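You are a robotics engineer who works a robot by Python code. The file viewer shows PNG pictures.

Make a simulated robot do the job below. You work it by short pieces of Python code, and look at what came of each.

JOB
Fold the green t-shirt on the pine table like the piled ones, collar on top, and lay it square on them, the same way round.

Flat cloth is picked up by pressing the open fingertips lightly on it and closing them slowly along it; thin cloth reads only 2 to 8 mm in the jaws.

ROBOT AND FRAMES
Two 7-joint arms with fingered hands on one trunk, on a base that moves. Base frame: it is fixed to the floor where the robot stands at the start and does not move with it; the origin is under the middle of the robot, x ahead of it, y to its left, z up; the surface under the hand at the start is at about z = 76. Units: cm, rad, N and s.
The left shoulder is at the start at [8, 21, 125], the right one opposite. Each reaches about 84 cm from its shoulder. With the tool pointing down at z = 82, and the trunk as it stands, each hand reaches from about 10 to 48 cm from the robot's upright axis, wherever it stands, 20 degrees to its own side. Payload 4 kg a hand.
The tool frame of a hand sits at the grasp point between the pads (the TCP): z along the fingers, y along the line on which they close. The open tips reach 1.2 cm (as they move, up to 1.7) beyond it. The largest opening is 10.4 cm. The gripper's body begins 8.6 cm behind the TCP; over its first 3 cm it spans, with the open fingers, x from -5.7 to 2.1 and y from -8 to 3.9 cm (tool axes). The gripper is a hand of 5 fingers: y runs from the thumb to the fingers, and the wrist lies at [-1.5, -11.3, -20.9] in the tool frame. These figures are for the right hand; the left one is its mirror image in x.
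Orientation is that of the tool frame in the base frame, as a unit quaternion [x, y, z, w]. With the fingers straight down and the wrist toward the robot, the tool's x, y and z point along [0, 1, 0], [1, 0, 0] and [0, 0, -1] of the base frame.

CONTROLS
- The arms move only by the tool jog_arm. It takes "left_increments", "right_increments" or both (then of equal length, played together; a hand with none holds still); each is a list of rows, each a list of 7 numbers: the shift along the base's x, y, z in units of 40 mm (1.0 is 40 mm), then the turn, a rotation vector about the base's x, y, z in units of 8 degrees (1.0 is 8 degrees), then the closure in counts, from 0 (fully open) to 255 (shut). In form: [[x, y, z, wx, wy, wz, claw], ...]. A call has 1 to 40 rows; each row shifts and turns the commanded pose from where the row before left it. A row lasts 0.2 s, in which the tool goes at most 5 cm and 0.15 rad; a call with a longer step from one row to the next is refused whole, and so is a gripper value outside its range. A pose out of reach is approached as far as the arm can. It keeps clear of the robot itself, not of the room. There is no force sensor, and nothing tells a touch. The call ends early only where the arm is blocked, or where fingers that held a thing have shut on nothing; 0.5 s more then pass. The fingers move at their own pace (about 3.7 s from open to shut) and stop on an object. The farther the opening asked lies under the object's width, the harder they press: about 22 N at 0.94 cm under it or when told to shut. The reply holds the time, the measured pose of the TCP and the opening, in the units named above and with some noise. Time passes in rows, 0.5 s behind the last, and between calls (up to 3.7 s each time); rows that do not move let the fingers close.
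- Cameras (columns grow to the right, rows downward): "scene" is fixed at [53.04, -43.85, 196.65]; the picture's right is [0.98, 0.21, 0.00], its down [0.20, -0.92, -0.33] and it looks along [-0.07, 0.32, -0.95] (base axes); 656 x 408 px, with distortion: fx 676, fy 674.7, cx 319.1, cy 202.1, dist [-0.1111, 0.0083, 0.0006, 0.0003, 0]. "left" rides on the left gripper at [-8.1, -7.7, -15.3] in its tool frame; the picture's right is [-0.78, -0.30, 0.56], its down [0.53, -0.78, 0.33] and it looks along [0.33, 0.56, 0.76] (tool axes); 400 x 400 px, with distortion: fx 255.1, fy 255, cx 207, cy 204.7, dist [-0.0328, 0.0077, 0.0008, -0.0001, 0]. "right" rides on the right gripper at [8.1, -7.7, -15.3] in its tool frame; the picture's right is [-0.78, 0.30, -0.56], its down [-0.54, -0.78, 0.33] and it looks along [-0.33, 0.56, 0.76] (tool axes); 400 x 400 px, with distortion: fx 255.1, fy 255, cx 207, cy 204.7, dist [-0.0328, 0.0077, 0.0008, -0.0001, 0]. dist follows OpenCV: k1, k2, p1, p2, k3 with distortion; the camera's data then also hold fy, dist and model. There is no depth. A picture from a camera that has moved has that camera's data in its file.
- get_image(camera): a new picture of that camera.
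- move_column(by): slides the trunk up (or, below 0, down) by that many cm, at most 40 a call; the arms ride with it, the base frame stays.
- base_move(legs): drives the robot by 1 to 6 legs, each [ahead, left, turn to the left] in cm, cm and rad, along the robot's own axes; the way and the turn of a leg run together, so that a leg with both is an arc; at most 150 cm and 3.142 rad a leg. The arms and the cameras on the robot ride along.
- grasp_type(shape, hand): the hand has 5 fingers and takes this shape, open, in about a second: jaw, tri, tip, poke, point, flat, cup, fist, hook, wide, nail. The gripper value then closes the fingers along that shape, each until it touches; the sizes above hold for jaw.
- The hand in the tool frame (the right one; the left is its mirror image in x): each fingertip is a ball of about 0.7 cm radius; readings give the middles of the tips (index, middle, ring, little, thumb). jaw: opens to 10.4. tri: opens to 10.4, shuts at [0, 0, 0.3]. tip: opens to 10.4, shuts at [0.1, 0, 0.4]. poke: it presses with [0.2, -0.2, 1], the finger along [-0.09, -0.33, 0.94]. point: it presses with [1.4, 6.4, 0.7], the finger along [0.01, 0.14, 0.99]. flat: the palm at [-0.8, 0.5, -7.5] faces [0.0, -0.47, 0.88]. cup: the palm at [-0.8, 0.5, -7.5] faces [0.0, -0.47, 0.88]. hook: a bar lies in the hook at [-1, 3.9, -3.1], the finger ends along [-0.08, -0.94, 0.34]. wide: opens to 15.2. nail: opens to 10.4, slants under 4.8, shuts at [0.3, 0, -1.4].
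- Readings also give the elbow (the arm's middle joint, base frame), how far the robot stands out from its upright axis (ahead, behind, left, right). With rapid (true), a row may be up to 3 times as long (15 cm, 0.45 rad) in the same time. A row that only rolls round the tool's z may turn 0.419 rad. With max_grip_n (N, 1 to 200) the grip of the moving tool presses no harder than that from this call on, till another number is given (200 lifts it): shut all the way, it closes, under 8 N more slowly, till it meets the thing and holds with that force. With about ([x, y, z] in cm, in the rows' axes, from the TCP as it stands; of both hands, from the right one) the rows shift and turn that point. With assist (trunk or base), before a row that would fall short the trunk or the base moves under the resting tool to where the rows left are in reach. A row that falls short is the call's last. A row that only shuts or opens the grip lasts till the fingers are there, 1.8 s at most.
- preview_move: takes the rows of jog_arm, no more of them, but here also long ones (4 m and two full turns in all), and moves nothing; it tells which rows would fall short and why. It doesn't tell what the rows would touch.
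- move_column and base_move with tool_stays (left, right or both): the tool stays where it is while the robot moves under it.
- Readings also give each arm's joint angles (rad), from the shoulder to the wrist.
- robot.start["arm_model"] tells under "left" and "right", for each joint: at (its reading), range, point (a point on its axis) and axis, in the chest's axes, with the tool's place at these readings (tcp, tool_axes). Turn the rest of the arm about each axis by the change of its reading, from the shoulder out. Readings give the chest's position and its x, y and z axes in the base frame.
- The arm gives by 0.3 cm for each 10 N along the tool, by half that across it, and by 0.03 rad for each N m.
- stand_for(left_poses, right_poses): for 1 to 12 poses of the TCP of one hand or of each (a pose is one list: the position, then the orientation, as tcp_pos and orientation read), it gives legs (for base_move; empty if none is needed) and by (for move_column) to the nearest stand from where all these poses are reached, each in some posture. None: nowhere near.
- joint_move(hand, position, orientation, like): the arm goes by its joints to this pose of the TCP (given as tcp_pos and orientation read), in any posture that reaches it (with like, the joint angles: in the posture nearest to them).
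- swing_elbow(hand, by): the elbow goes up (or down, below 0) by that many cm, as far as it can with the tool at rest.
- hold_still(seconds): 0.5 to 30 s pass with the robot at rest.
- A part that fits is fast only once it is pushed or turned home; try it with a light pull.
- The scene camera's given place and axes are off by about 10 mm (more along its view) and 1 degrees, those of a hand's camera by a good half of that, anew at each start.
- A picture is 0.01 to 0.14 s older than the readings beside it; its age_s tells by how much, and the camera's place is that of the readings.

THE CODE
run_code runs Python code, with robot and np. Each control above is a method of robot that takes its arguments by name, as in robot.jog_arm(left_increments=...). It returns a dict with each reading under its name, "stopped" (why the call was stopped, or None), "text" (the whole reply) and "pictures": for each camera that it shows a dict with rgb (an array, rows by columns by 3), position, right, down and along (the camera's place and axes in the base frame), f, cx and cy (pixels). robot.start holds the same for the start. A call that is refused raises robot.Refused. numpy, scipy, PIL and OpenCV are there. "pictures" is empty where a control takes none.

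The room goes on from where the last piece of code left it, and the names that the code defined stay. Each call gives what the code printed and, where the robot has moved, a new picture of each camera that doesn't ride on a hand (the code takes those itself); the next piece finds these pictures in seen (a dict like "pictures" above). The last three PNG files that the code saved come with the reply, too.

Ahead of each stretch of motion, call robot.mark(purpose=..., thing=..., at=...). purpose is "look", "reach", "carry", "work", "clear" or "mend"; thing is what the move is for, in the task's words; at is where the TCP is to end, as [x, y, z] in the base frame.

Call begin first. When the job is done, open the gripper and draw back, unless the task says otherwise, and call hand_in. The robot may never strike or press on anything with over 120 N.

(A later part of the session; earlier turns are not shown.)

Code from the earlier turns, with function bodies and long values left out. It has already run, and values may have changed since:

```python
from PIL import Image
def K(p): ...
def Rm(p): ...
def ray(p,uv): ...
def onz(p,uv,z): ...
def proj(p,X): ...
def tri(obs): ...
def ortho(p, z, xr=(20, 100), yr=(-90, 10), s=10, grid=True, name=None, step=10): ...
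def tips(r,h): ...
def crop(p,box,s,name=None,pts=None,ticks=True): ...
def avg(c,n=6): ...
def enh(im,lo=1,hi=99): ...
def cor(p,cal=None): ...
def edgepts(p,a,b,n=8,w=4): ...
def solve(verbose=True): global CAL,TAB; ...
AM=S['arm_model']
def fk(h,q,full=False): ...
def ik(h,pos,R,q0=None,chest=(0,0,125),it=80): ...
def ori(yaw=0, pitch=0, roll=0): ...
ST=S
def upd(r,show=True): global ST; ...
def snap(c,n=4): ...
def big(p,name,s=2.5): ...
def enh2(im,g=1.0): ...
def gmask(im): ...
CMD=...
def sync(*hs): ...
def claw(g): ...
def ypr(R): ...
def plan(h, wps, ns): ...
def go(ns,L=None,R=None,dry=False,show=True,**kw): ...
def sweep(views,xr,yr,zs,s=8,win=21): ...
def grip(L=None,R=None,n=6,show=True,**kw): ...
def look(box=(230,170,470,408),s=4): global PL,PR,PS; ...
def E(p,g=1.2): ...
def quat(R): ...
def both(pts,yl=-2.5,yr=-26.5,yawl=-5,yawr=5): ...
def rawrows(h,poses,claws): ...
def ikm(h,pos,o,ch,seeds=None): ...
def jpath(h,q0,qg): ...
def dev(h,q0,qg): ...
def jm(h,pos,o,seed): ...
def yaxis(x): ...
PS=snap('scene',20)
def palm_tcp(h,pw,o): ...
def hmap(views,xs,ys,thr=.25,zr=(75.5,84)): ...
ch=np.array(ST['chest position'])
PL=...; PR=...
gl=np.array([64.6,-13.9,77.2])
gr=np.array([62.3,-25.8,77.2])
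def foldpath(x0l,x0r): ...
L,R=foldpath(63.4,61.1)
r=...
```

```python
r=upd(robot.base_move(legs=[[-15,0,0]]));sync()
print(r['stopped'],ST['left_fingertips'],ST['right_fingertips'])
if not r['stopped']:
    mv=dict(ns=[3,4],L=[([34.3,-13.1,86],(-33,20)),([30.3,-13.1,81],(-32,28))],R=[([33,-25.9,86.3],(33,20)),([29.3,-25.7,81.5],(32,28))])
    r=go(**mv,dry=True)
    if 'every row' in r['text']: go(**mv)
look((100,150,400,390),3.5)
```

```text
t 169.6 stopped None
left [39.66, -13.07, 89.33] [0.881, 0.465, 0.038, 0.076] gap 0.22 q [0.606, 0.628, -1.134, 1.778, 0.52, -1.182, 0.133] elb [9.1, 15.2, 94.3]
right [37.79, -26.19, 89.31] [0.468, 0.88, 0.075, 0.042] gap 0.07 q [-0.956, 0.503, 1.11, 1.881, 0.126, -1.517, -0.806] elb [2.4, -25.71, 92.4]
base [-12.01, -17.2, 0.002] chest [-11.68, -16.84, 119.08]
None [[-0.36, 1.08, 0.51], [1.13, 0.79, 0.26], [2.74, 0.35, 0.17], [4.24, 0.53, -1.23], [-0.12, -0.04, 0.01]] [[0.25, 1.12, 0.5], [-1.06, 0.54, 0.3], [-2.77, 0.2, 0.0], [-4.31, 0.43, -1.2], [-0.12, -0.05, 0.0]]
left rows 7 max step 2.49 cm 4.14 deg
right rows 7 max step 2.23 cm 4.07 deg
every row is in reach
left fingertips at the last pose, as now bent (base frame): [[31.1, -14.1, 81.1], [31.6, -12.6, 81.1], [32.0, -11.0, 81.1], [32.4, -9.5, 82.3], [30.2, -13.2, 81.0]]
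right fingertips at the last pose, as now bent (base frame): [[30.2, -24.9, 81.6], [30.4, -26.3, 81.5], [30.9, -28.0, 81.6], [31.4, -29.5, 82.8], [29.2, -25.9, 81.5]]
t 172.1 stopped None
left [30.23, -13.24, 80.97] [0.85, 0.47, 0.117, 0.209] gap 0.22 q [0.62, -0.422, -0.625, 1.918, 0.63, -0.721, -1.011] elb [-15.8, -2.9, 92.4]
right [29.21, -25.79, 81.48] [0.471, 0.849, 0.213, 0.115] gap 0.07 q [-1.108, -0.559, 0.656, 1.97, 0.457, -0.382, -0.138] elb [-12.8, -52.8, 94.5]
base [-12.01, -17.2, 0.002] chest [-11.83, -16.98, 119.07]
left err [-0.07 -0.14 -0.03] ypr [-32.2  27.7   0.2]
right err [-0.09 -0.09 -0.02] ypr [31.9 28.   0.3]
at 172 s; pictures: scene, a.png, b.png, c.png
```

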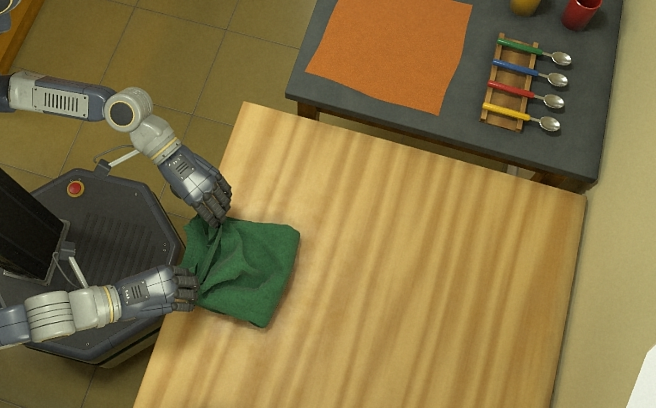

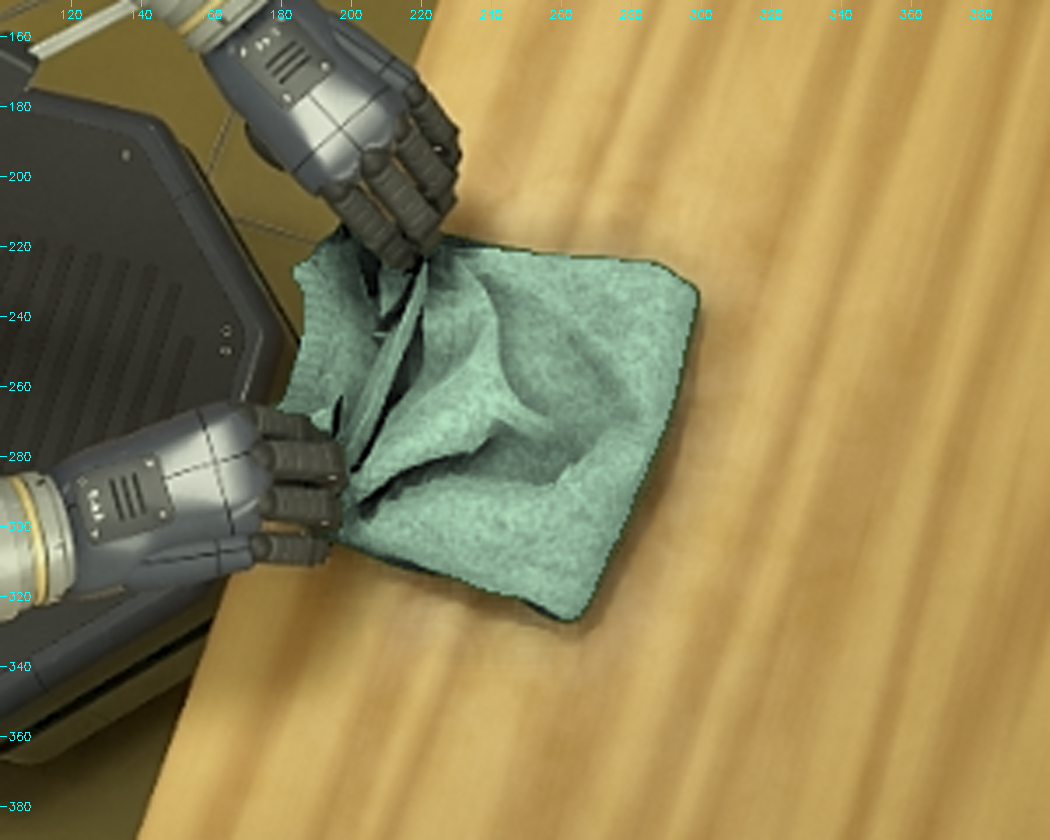

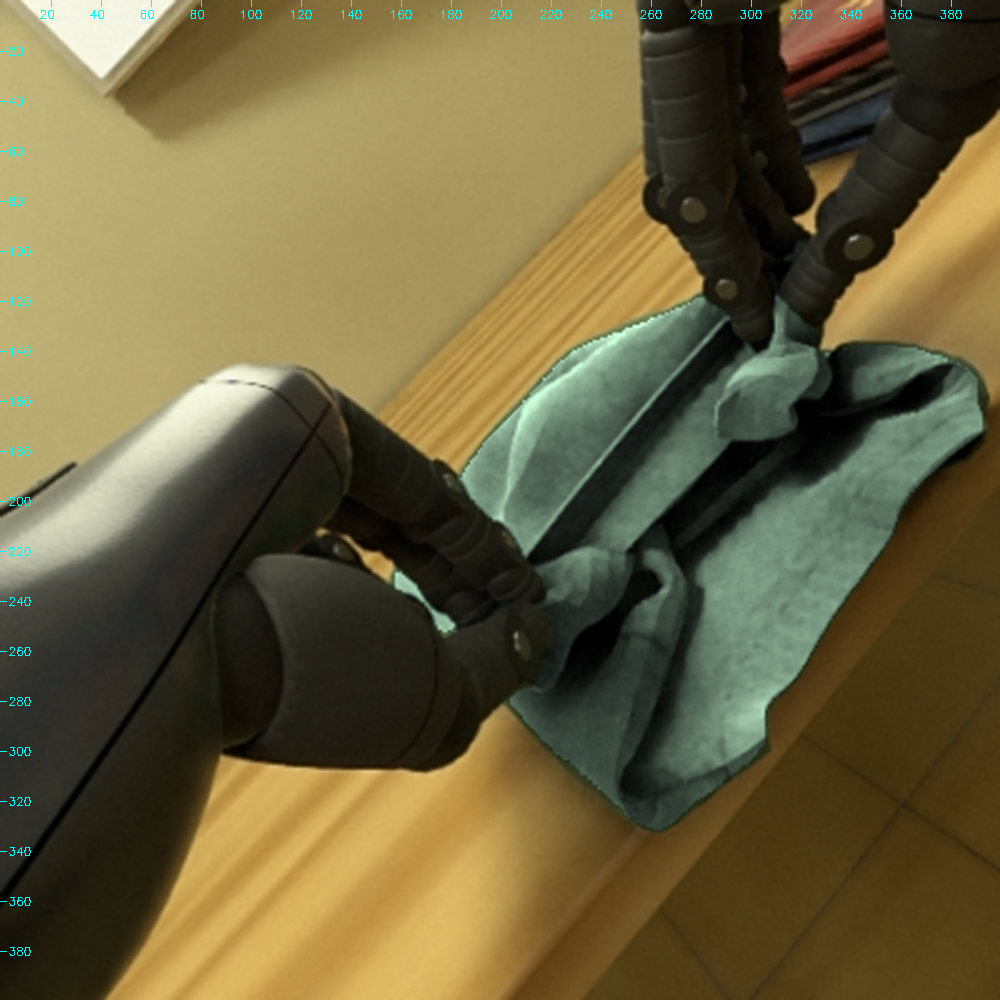

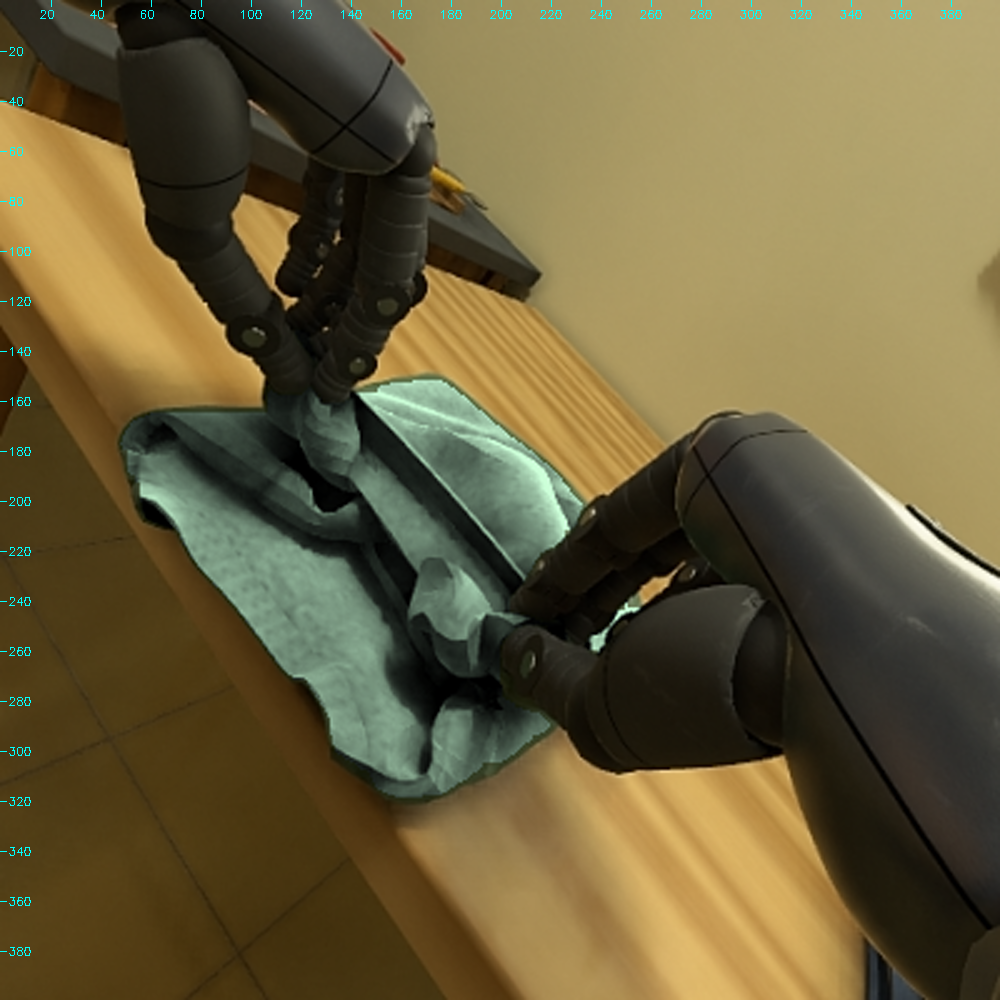

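```python
import inspect
look()
ortho(cor(E(PS)),77.5,(15,60),(-42,2),s=20,step=5,name='a.png')
print(tips(ST,'left').round(1));print(tips(ST,'right').round(1))
```

```text
[[ 31.2 -14.2  81.1]
 [ 31.5 -12.8  81. ]
 [ 32.  -11.1  81. ]
 [ 32.4  -9.6  82.3]
 [ 30.1 -13.3  80.9]]
[[ 30.1 -24.9  81.6]
 [ 30.3 -26.4  81.5]
 [ 30.8 -28.   81.6]
 [ 31.3 -29.5  82.7]
 [ 29.2 -25.9  81.5]]
at 172 s; pictures: b.png, c.png, a.png
```

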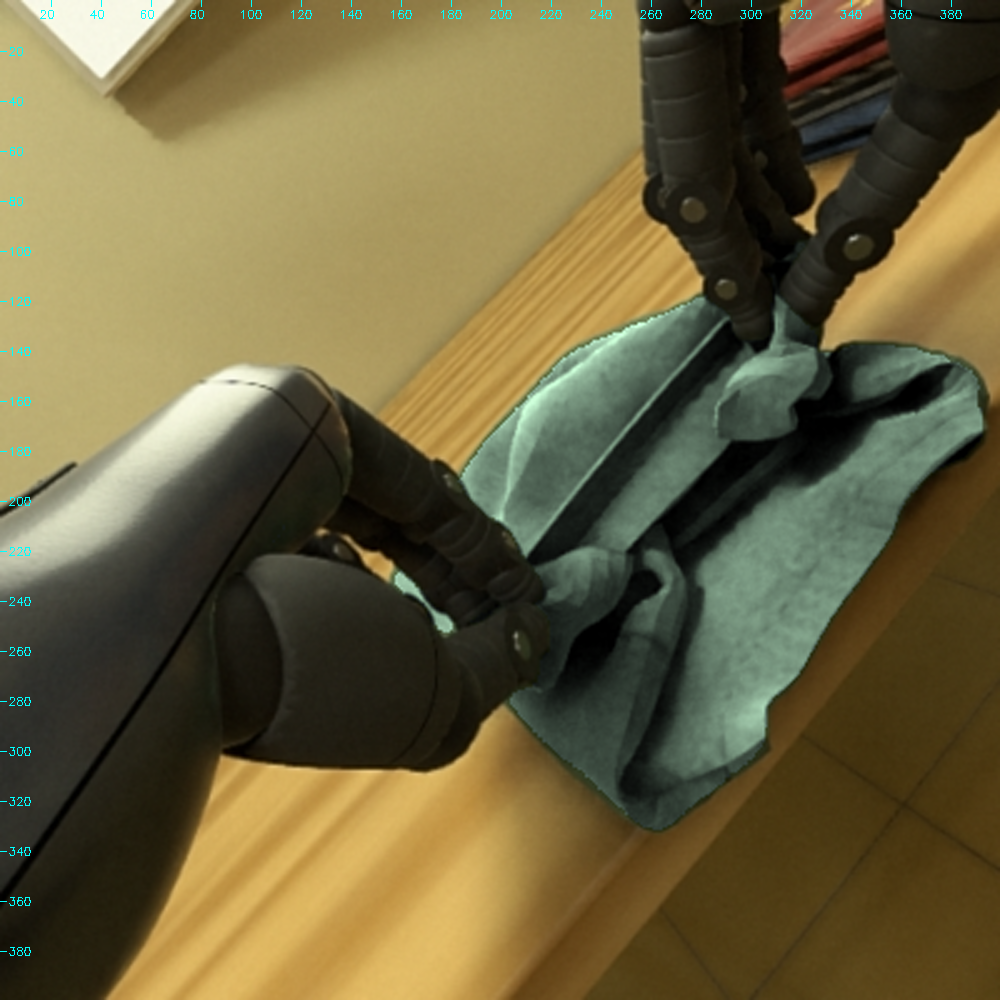

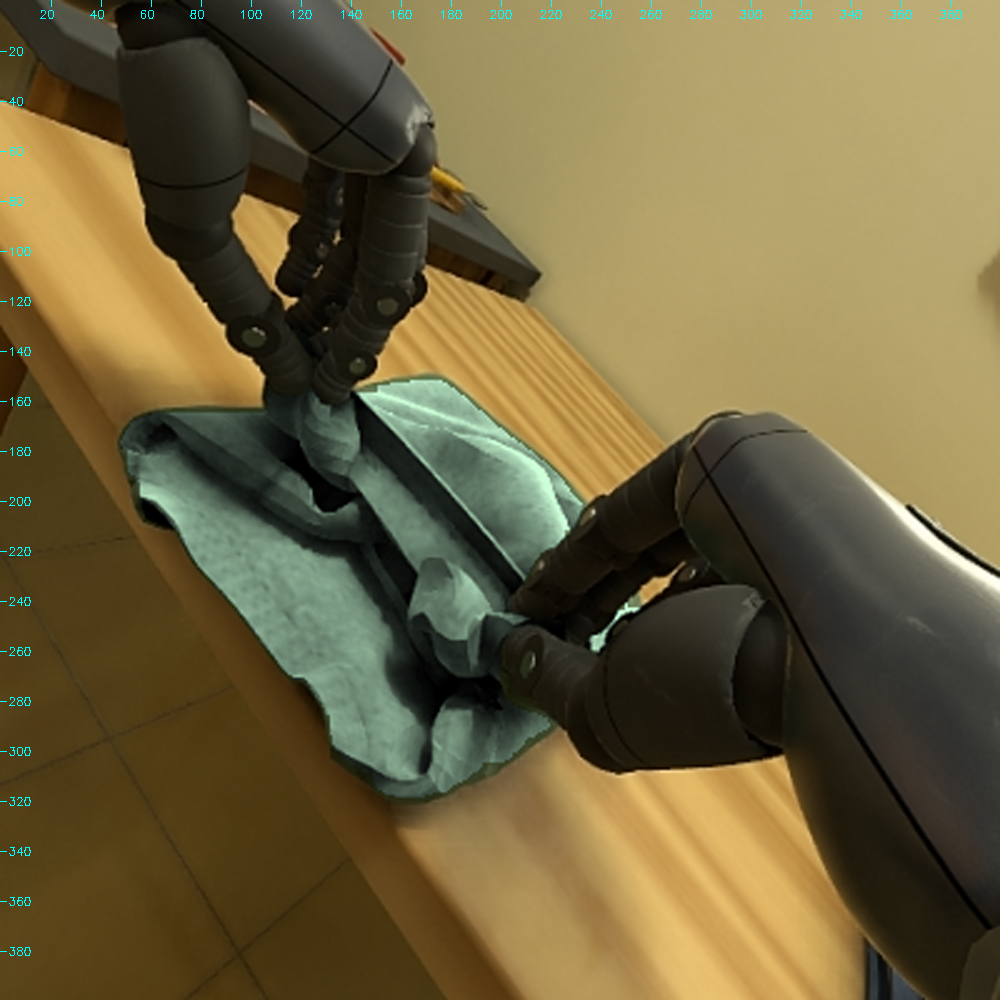

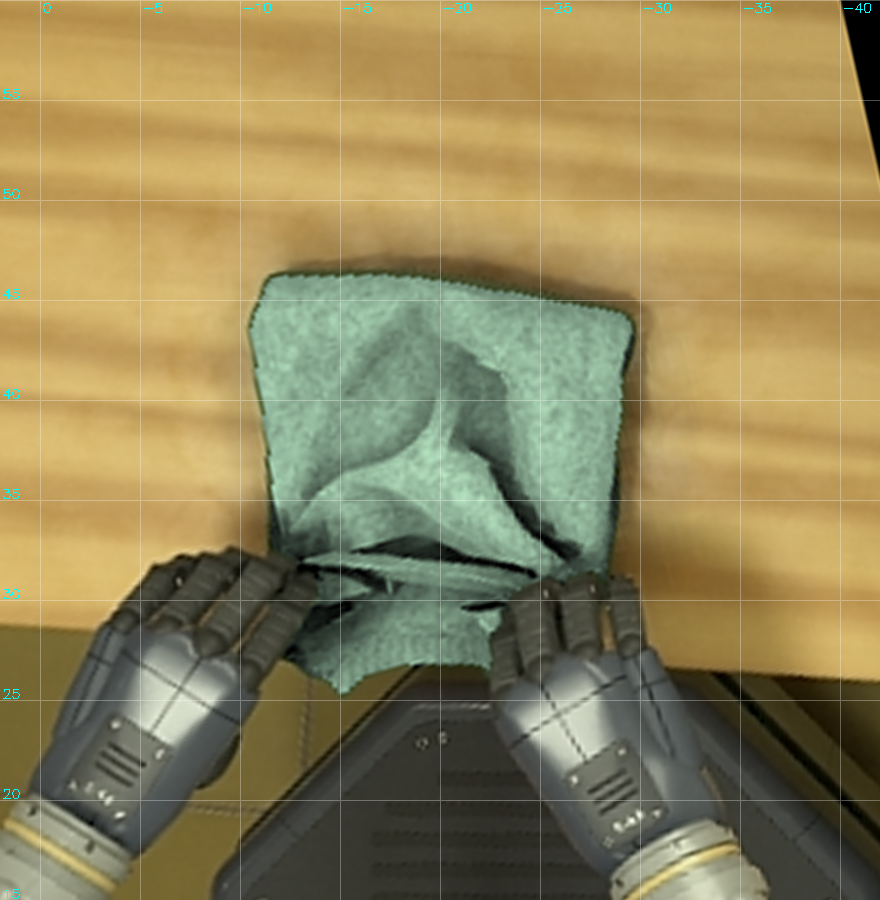

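```python
hmap([PS,PL,PR],[46,44,42,40,38,36,34,33,32,31,30,29,28,27,26],[-12,-14,-16,-18,-20,-22,-24,-26,-28],thr=.2)
crop(E(PS),(250,220,350,400),6,'a.png')
crop(E(PL),(170,100,400,340),4.3,'b.png');crop(E(PR),(40,130,280,330),4.2,'c.png')
```

```text
y    [-12 -14 -16 -18 -20 -22 -24 -26 -28]
46 [79.1 78.5 82.3 80.6 83.8 82.9 81.4 82.9 80.8]
44 [82.4  nan  nan 80.6 83.9 77.   nan 77.9  nan]
42 [79.  79.1  nan 83.9 75.8 76.3 82.7  nan 78.8]
40 [79.1 79.6 80.9 83.8 82.  76.9 81.5 80.  80.2]
38 [82.1 81.8 78.4 78.1 82.1 78.1 83.   nan 82.1]
36 [80.  80.  80.3 79.4 77.2 77.2 81.4  nan 77.5]
34 [78.1 76.6 80.6 80.6 80.6 77.9 77.5 78.1 83.8]
33 [76.7 76.7 75.5 80.  77.9 80.9 77.6  nan 81.8]
32 [79.  76.6 82.  80.  76.4 80.3 77.6  nan 79.4]
31 [79.1 77.5 82.1 79.3 76.3 76.3 76.4 79.1 79.4]
30 [77.3 77.5 79.1 80.9 77.8 76.3 76.1 79.  79.3]
29 [77.2 76.6 76.4 76.4 77.8 76.9 76.1 76.9 79.7]
28 [77.  76.6 76.6 76.4 76.3 76.4 77.  77.2 81.4]
27 [76.6 76.6 76.6 76.3 76.3 76.4 77.5 82.3 81.5]
26 [76.4 76.6 77.2 76.4 76.4 81.1 77.6 79.7 81.8]
at 172 s; pictures: a.png, b.png, c.png
```

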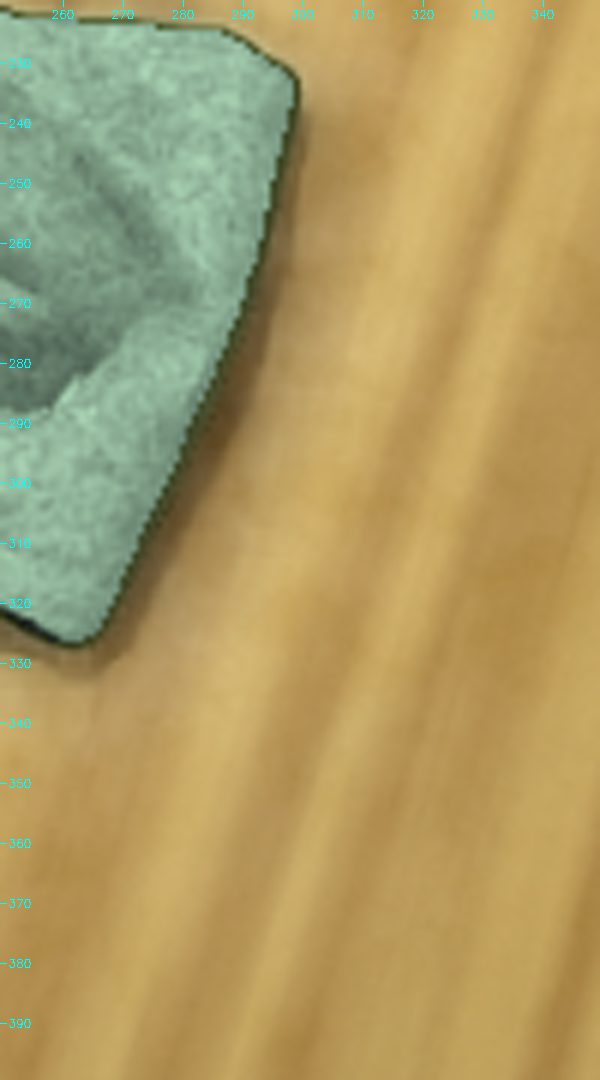

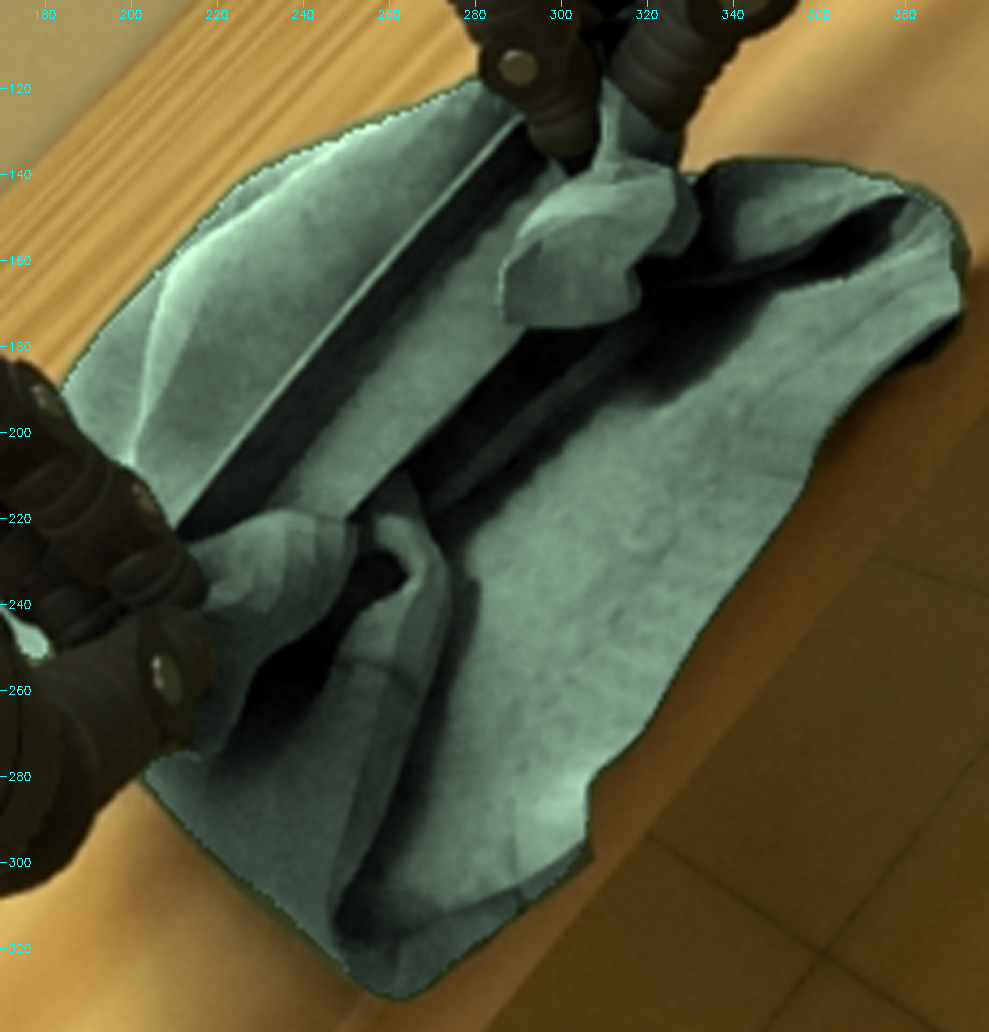

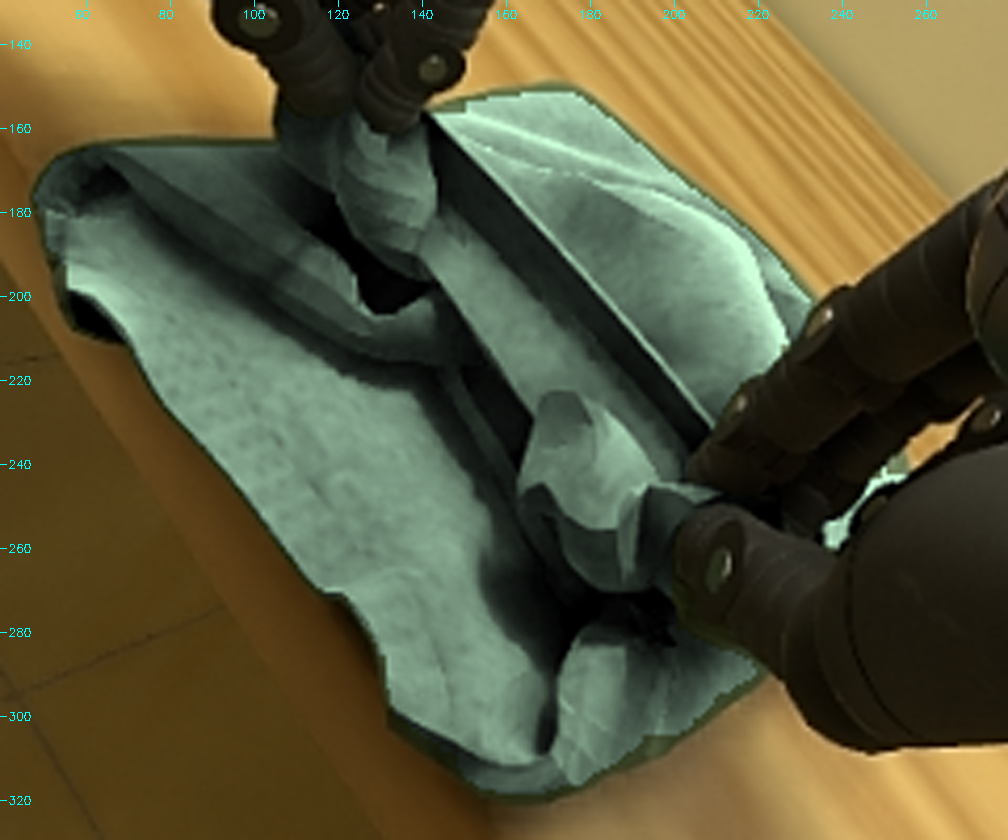

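```python
robot.mark(purpose='work',thing='green t-shirt: set the hem down on the shoulders',at=[29.7,-12.9,78.9])
r=go([4],L=[((29.8,-12.9,78.9),(-32,22),255)],R=[((29.4,-26.0,79.1),(32,22),255)])
if not r['stopped']:
    robot.mark(purpose='clear',thing='green t-shirt: let go of the hem',at=[23,-12,86])
    c=claw(3.0)
    r=go([4,5,4],L=[((29.3,-12.7,78.9),None,c),((24.6,-12.7,78.9),(-32,18),c),((21.5,-11.5,85),(-32,25),c)],
               R=[((28.9,-26.2,79.1),None,c),((24.2,-26.2,79.1),(32,18),c),((21.0,-27.5,85),(32,25),c)])
look()
ortho(cor(E(PS)),77.5,(15,60),(-42,2),s=20,step=5,name='a.png')
```

```text
t 173.3 stopped None
left [29.76, -12.99, 78.9] [0.858, 0.475, 0.094, 0.169] gap 0.22 q [0.653, -0.403, -0.672, 1.892, 0.496, -0.763, -0.909] elb [-15.2, -2.9, 92.1]
right [29.33, -26.05, 79.1] [0.475, 0.859, 0.168, 0.094] gap 0.07 q [-1.138, -0.503, 0.698, 1.927, 0.44, -0.501, -0.148] elb [-11.81, -51.7, 93.5]
base [-12.01, -17.2, 0.002] chest [-11.82, -16.96, 119.07]
left err [-0.04 -0.09  0.  ] ypr [-32.1  22.3   0. ]
right err [-0.07 -0.05  0.  ] ypr [32.1 22.2 -0.1]
t 177.5 stopped None
left [21.44, -11.56, 85.01] [0.853, 0.474, 0.107, 0.19] gap 3.08 q [0.323, -0.712, -0.356, 2.238, 0.599, -0.742, -0.984] elb [-24.1, -1.9, 97.6]
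right [20.9, -27.56, 85.06] [0.474, 0.854, 0.188, 0.105] gap 2.97 q [-0.864, -0.829, 0.401, 2.262, 0.295, -0.398, -0.005] elb [-19.8, -55.1, 100.1]
base [-12.01, -17.2, 0.002] chest [-11.91, -16.98, 119.03]
left err [-0.06 -0.06  0.01] ypr [-31.9  25.2   0.2]
right err [-0.1  -0.06  0.06] ypr [32.  24.9 -0.1]
at 178 s; pictures: scene, b.png, c.png, a.png
```

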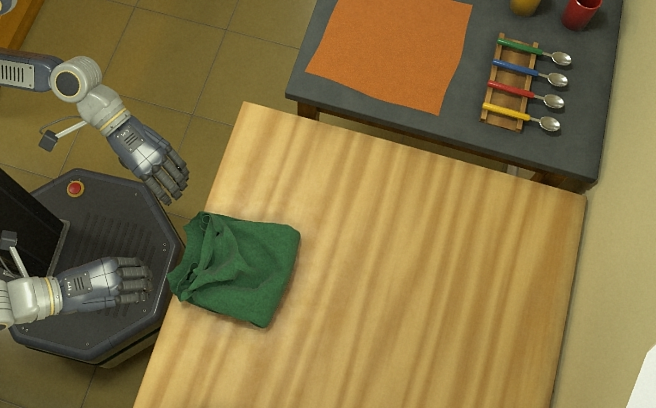

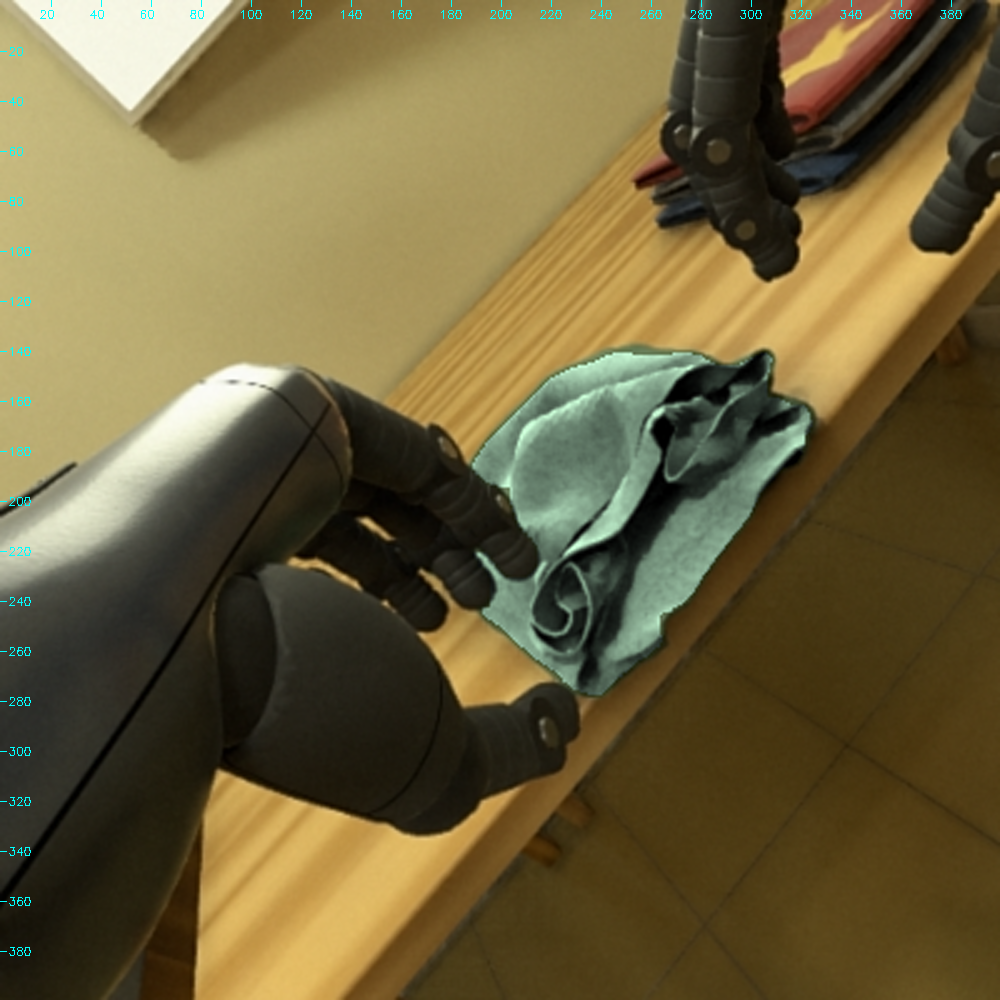

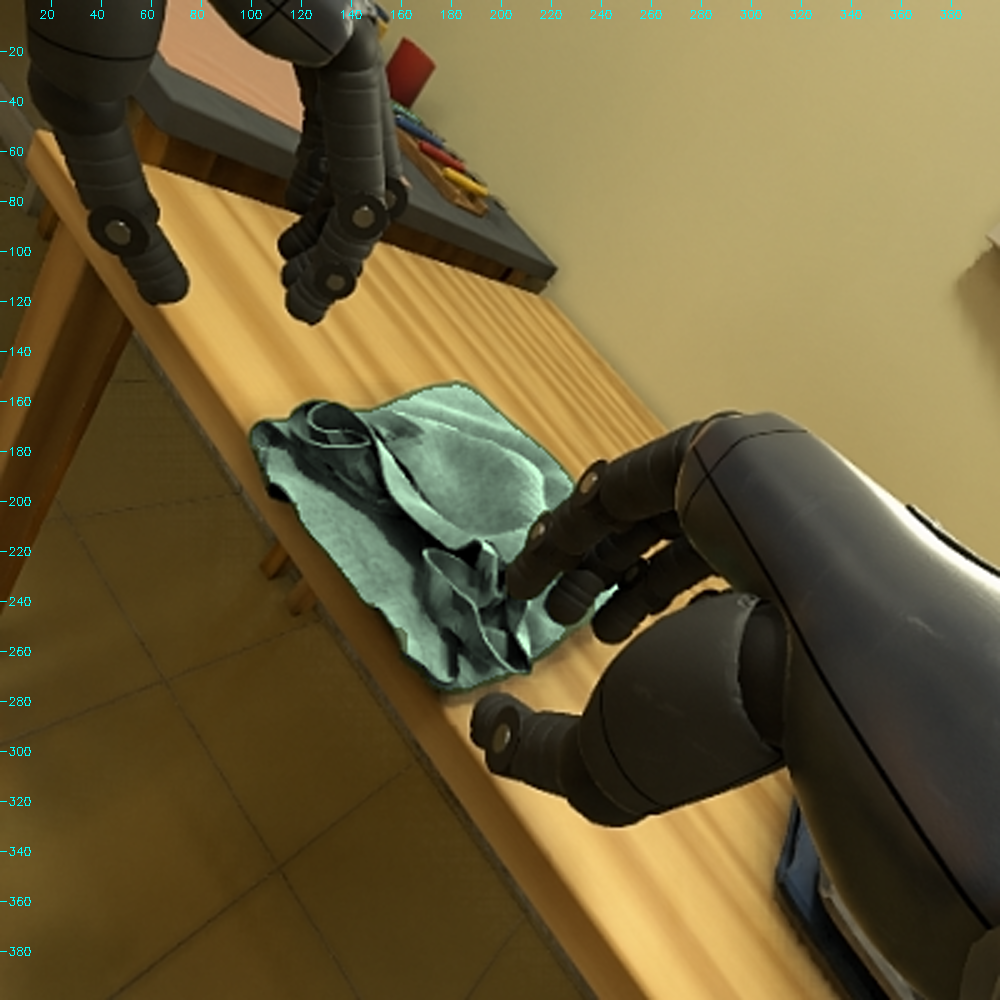

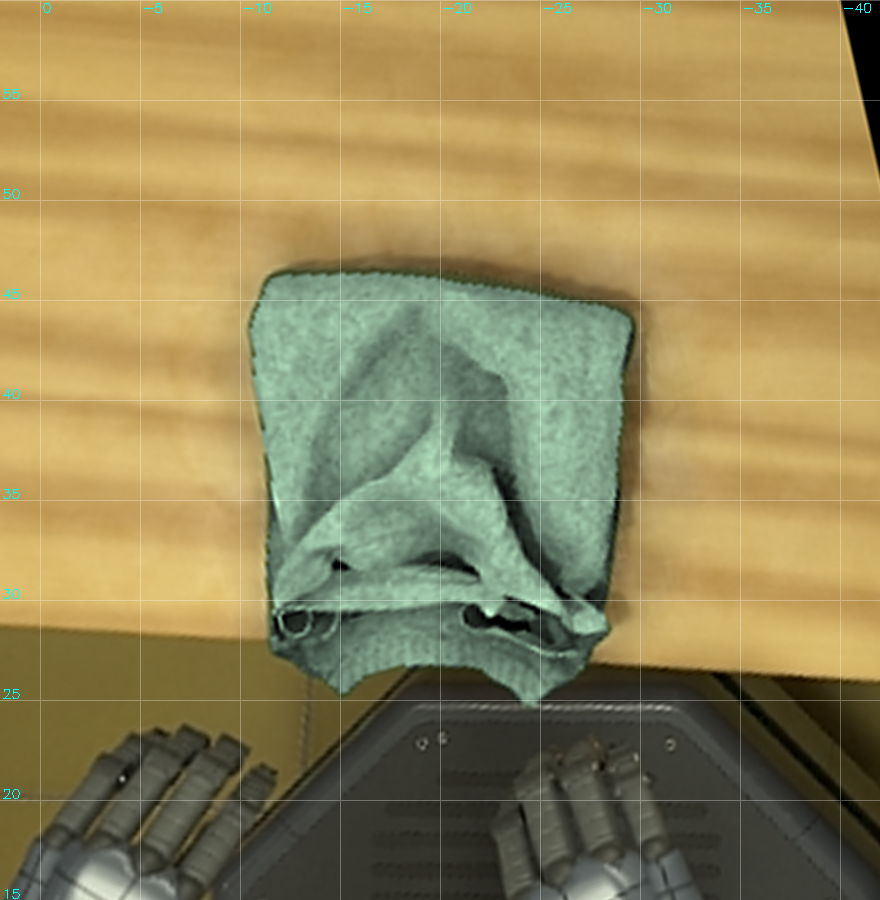

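```python
crop(E(PS),(160,200,310,340),7,'a.png')
crop(E(PL),(180,130,335,285),6.5,'b.png');crop(E(PR),(90,140,255,285),6.2,'c.png')
hmap([PS,PL,PR],[44,42,40,38,36,34,33,32,31,30,29,28,27],[-12,-14,-16,-18,-20,-22,-24,-26,-28],thr=.3)
```

```text
y    [-12 -14 -16 -18 -20 -22 -24 -26 -28]
44 [ nan  nan  nan  nan 79.9  nan  nan  nan  nan]
42 [78.1  nan  nan  nan  nan  nan  nan  nan  nan]
40 [ nan  nan  nan  nan  nan  nan 80.3 80.5  nan]
38 [ nan  nan 81.5 81.7 81.5 77.8  nan  nan 75.5]
36 [ nan 82.7 82.  75.5 81.8 81.2 81.2  nan  nan]
34 [ nan  nan  nan 79.4 78.8  nan 81.2  nan  nan]
33 [ nan  nan 79.3 78.5 78.8 83.9 80.   nan 77.9]
32 [ nan 79.3 79.1 78.5 78.8 83.9  nan  nan  nan]
31 [ nan 79.3 79.3 75.7 78.7  nan 80.5  nan  nan]
30 [ nan 79.9 75.5 75.8 78.7 78.7 82.   nan 80.8]
29 [78.7 76.4 77.2 80.2 78.5 75.8 77.  80.6 80.8]
28 [78.8 76.4 76.9 76.3 76.3 76.9 77.  77.8 79.4]
27 [75.7 76.6 76.7 76.3 76.3 77.8 77.2  nan 75.8]
at 178 s; pictures: a.png, b.png, c.png
```

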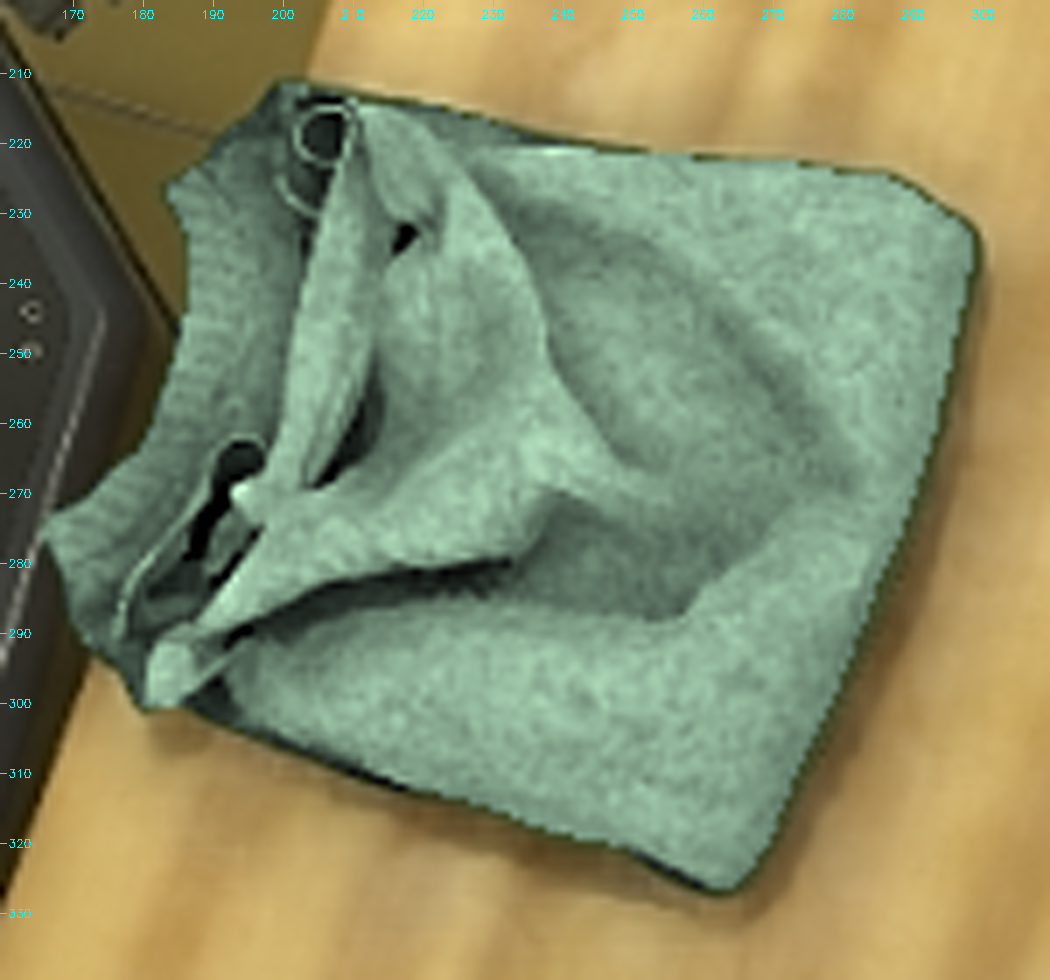

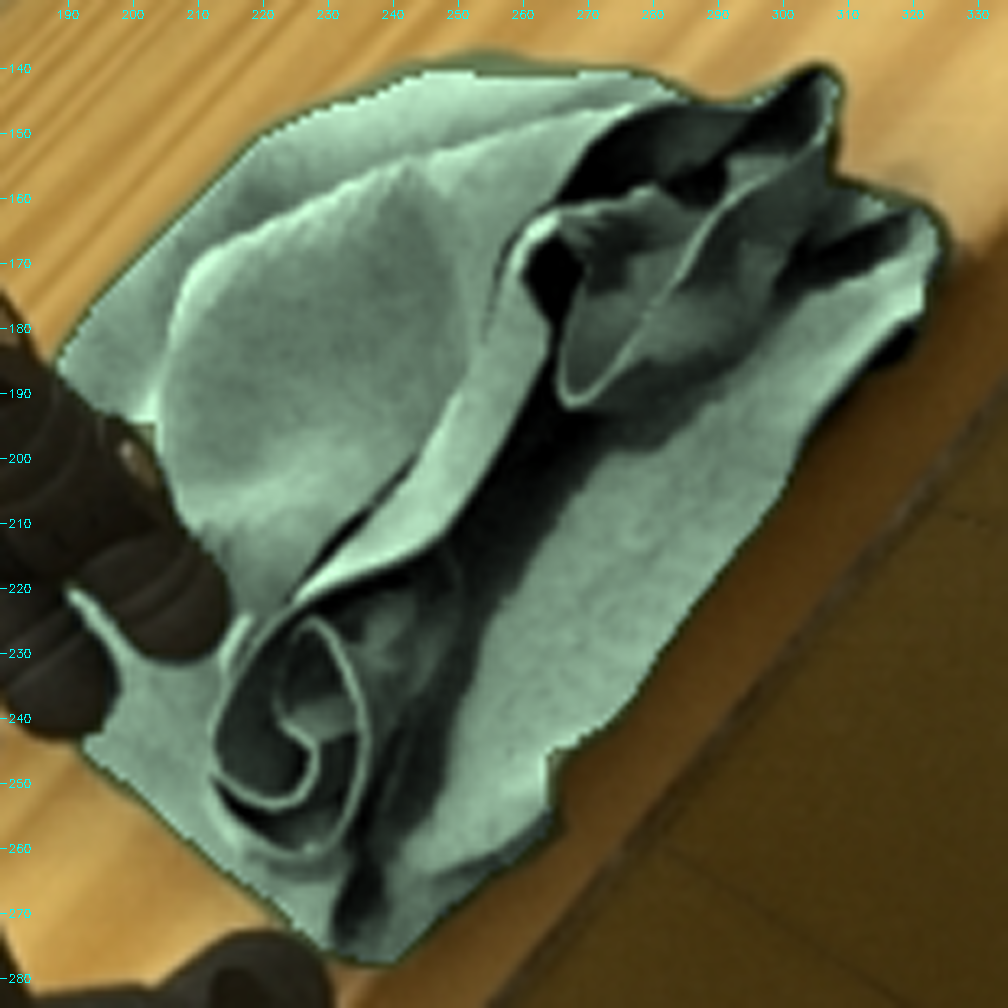

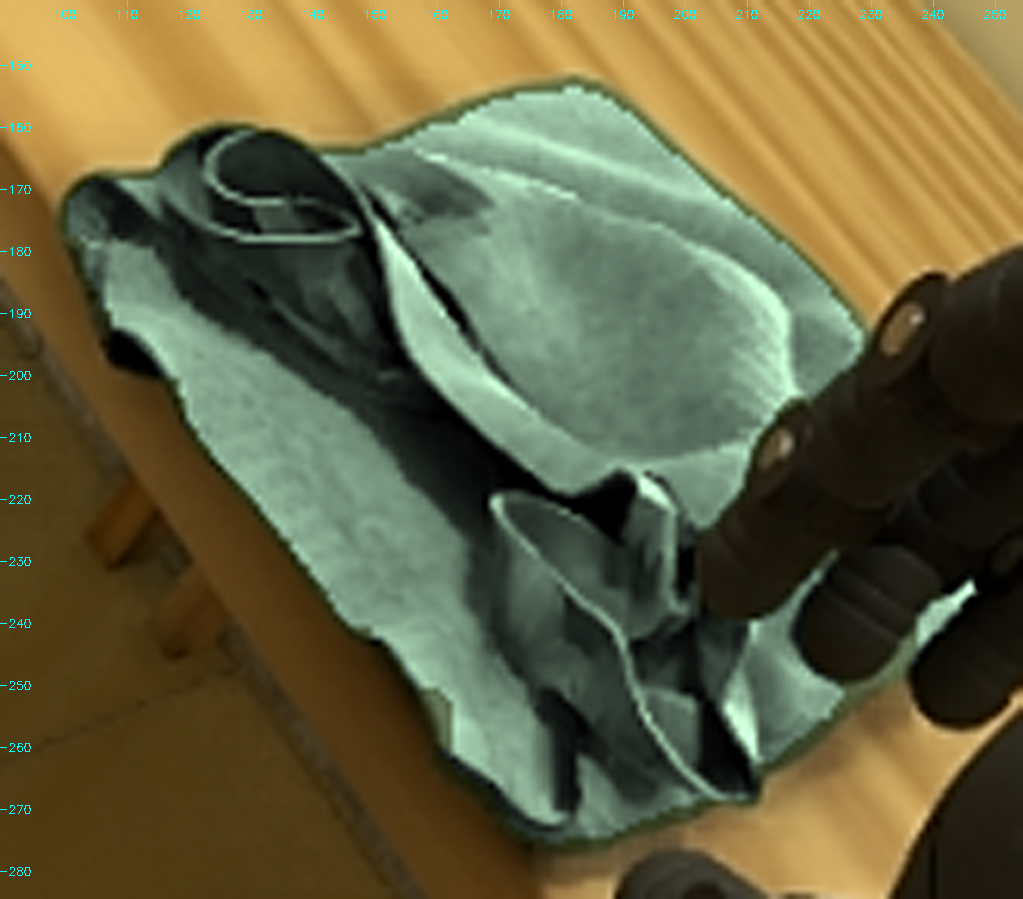

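```python
am=robot.start['arm_model']
for h in ('left','right'):
    print(h,[ (np.round(j['range'],2).tolist(), np.round(j['axis'],2).tolist()) for j in am[h]['joints']] if 'joints' in am[h] else am[h].keys())
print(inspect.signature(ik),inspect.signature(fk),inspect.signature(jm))
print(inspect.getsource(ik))
for yaw in (-85,-75):
    o=(yaw,29)
    r=go([8,4,4,3],L=[(palm_tcp('left',(39,-15.5,87),o),o,0),(palm_tcp('left',(40.3,-17,78.3),o),o,0),(palm_tcp('left',(35.8,-17,78.5),o),o,0),(palm_tcp('left',(35,-16,85),o),o,0)],dry=True)
```

```text
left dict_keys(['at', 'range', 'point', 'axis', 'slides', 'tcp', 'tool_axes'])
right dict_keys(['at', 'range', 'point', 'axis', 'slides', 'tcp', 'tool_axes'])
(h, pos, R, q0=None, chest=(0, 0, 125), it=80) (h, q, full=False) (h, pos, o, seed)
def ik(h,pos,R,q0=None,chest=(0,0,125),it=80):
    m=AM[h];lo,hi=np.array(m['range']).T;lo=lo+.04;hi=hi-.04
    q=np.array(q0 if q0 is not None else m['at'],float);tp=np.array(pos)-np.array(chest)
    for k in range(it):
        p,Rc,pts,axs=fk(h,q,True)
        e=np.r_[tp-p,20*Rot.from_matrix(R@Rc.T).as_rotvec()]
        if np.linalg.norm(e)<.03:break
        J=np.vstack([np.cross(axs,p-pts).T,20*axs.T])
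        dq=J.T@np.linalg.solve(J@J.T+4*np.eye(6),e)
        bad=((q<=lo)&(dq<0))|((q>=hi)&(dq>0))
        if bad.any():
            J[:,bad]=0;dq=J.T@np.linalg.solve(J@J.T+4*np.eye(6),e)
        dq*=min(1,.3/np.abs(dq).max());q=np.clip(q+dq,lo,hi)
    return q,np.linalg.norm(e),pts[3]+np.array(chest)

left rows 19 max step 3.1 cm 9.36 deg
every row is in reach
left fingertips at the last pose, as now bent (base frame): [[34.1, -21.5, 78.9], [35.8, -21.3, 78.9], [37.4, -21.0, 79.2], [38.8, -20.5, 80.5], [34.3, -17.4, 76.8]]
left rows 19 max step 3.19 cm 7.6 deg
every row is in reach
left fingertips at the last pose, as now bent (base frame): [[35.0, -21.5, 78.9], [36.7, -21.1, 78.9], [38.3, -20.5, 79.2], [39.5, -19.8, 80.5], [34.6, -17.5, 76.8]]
at 178 s; pictures: scene
```

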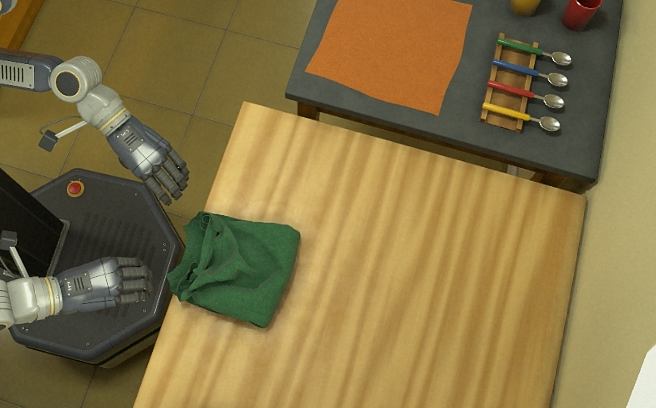

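```python
for h in ('left','right'):
    print(np.round(AM[h]['range'],2).tolist());print(np.round(AM[h]['axis'],2).tolist())
o=(-85,29)
q,e,el=ik('left',palm_tcp('left',(40.3,-17,78.3),o),ori(*o),ST['left_joints'] if 'left_joints' in ST else [0.323,-0.712,-0.356,2.238,0.599,-0.742,-0.984],chest=(-11.9,-17,119))
print(q,e,el)
robot.mark(purpose='work',thing='green t-shirt: press the half fold flat',at=[float(v) for v in palm_tcp('left',(40.5,-17,78.5),o)])
upd(robot.grasp_type(shape='flat',hand='left'));CMD['left']['c']=0
r=go([9,5],L=[(palm_tcp('left',(40,-16,85.5),o),o,0),(palm_tcp('left',(40.5,-17,78.6),o),o,0)])
print(tips(r,'left').round(1))
look()
```

```text
[[-1.87, 1.87], [-1.15, 2.16], [-2.57, 2.57], [0.03, 2.57], [-2.86, 2.86], [-2.01, 2.01], [-3.0, 3.0]]
[[-0.0, 0.0, 1.0], [-0.74, -0.68, -0.0], [-0.6, 0.65, 0.46], [-0.44, -0.75, 0.5], [-0.71, -0.05, -0.7], [0.04, -1.0, 0.04], [-0.6, 0.0, 0.8]]
[[-1.87, 1.87], [-1.15, 2.16], [-2.57, 2.57], [0.03, 2.57], [-2.86, 2.86], [-2.01, 2.01], [-3.0, 3.0]]
[[0.0, -0.0, -1.0], [-1.0, -0.03, -0.0], [0.02, -0.57, -0.82], [-0.41, -0.76, 0.51], [0.7, 0.11, 0.71], [0.08, -0.99, 0.07], [0.6, -0.0, -0.8]]
[ 0.04  0.6  -0.35  0.62  1.46 -1.19 -1.82] 0.00527900933449978 [11.37  5.41 93.29]
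t 178.4 stopped None
left [21.45, -11.57, 85.02] [0.853, 0.474, 0.107, 0.19] gap 9.59 q [0.323, -0.712, -0.356, 2.238, 0.599, -0.742, -0.984] elb [-24.1, -1.9, 97.6]
right [20.9, -27.56, 85.05] [0.474, 0.854, 0.188, 0.105] gap 2.97 q [-0.864, -0.829, 0.401, 2.262, 0.295, -0.4, -0.005] elb [-19.8, -55.1, 100.1]
base [-12.01, -17.2, 0.002] chest [-11.91, -16.98, 119.03]
t 181.6 stopped None
left [40.03, -20.26, 71.82] [0.967, 0.042, 0.011, 0.252] gap 0.0 q [0.038, 0.597, -0.33, 0.635, 1.445, -1.203, -1.813] elb [11.4, 5.3, 93.3]
right [20.94, -27.54, 85.04] [0.474, 0.854, 0.188, 0.105] gap 2.97 q [-0.862, -0.831, 0.398, 2.26, 0.293, -0.394, -0.005] elb [-19.9, -55.1, 100.3]
base [-12.01, -17.2, 0.002] chest [-11.79, -16.96, 119.12]
left err [ 0.05 -0.    0.02] ypr [-85.   29.2   0. ]
[[ 39.5 -27.5  78.7]
 [ 41.8 -28.5  78.7]
 [ 43.8 -27.4  78.7]
 [ 45.8 -24.6  78.4]
 [ 36.2 -23.3  78.7]]
at 182 s; pictures: scene, a.png, b.png, c.png
```

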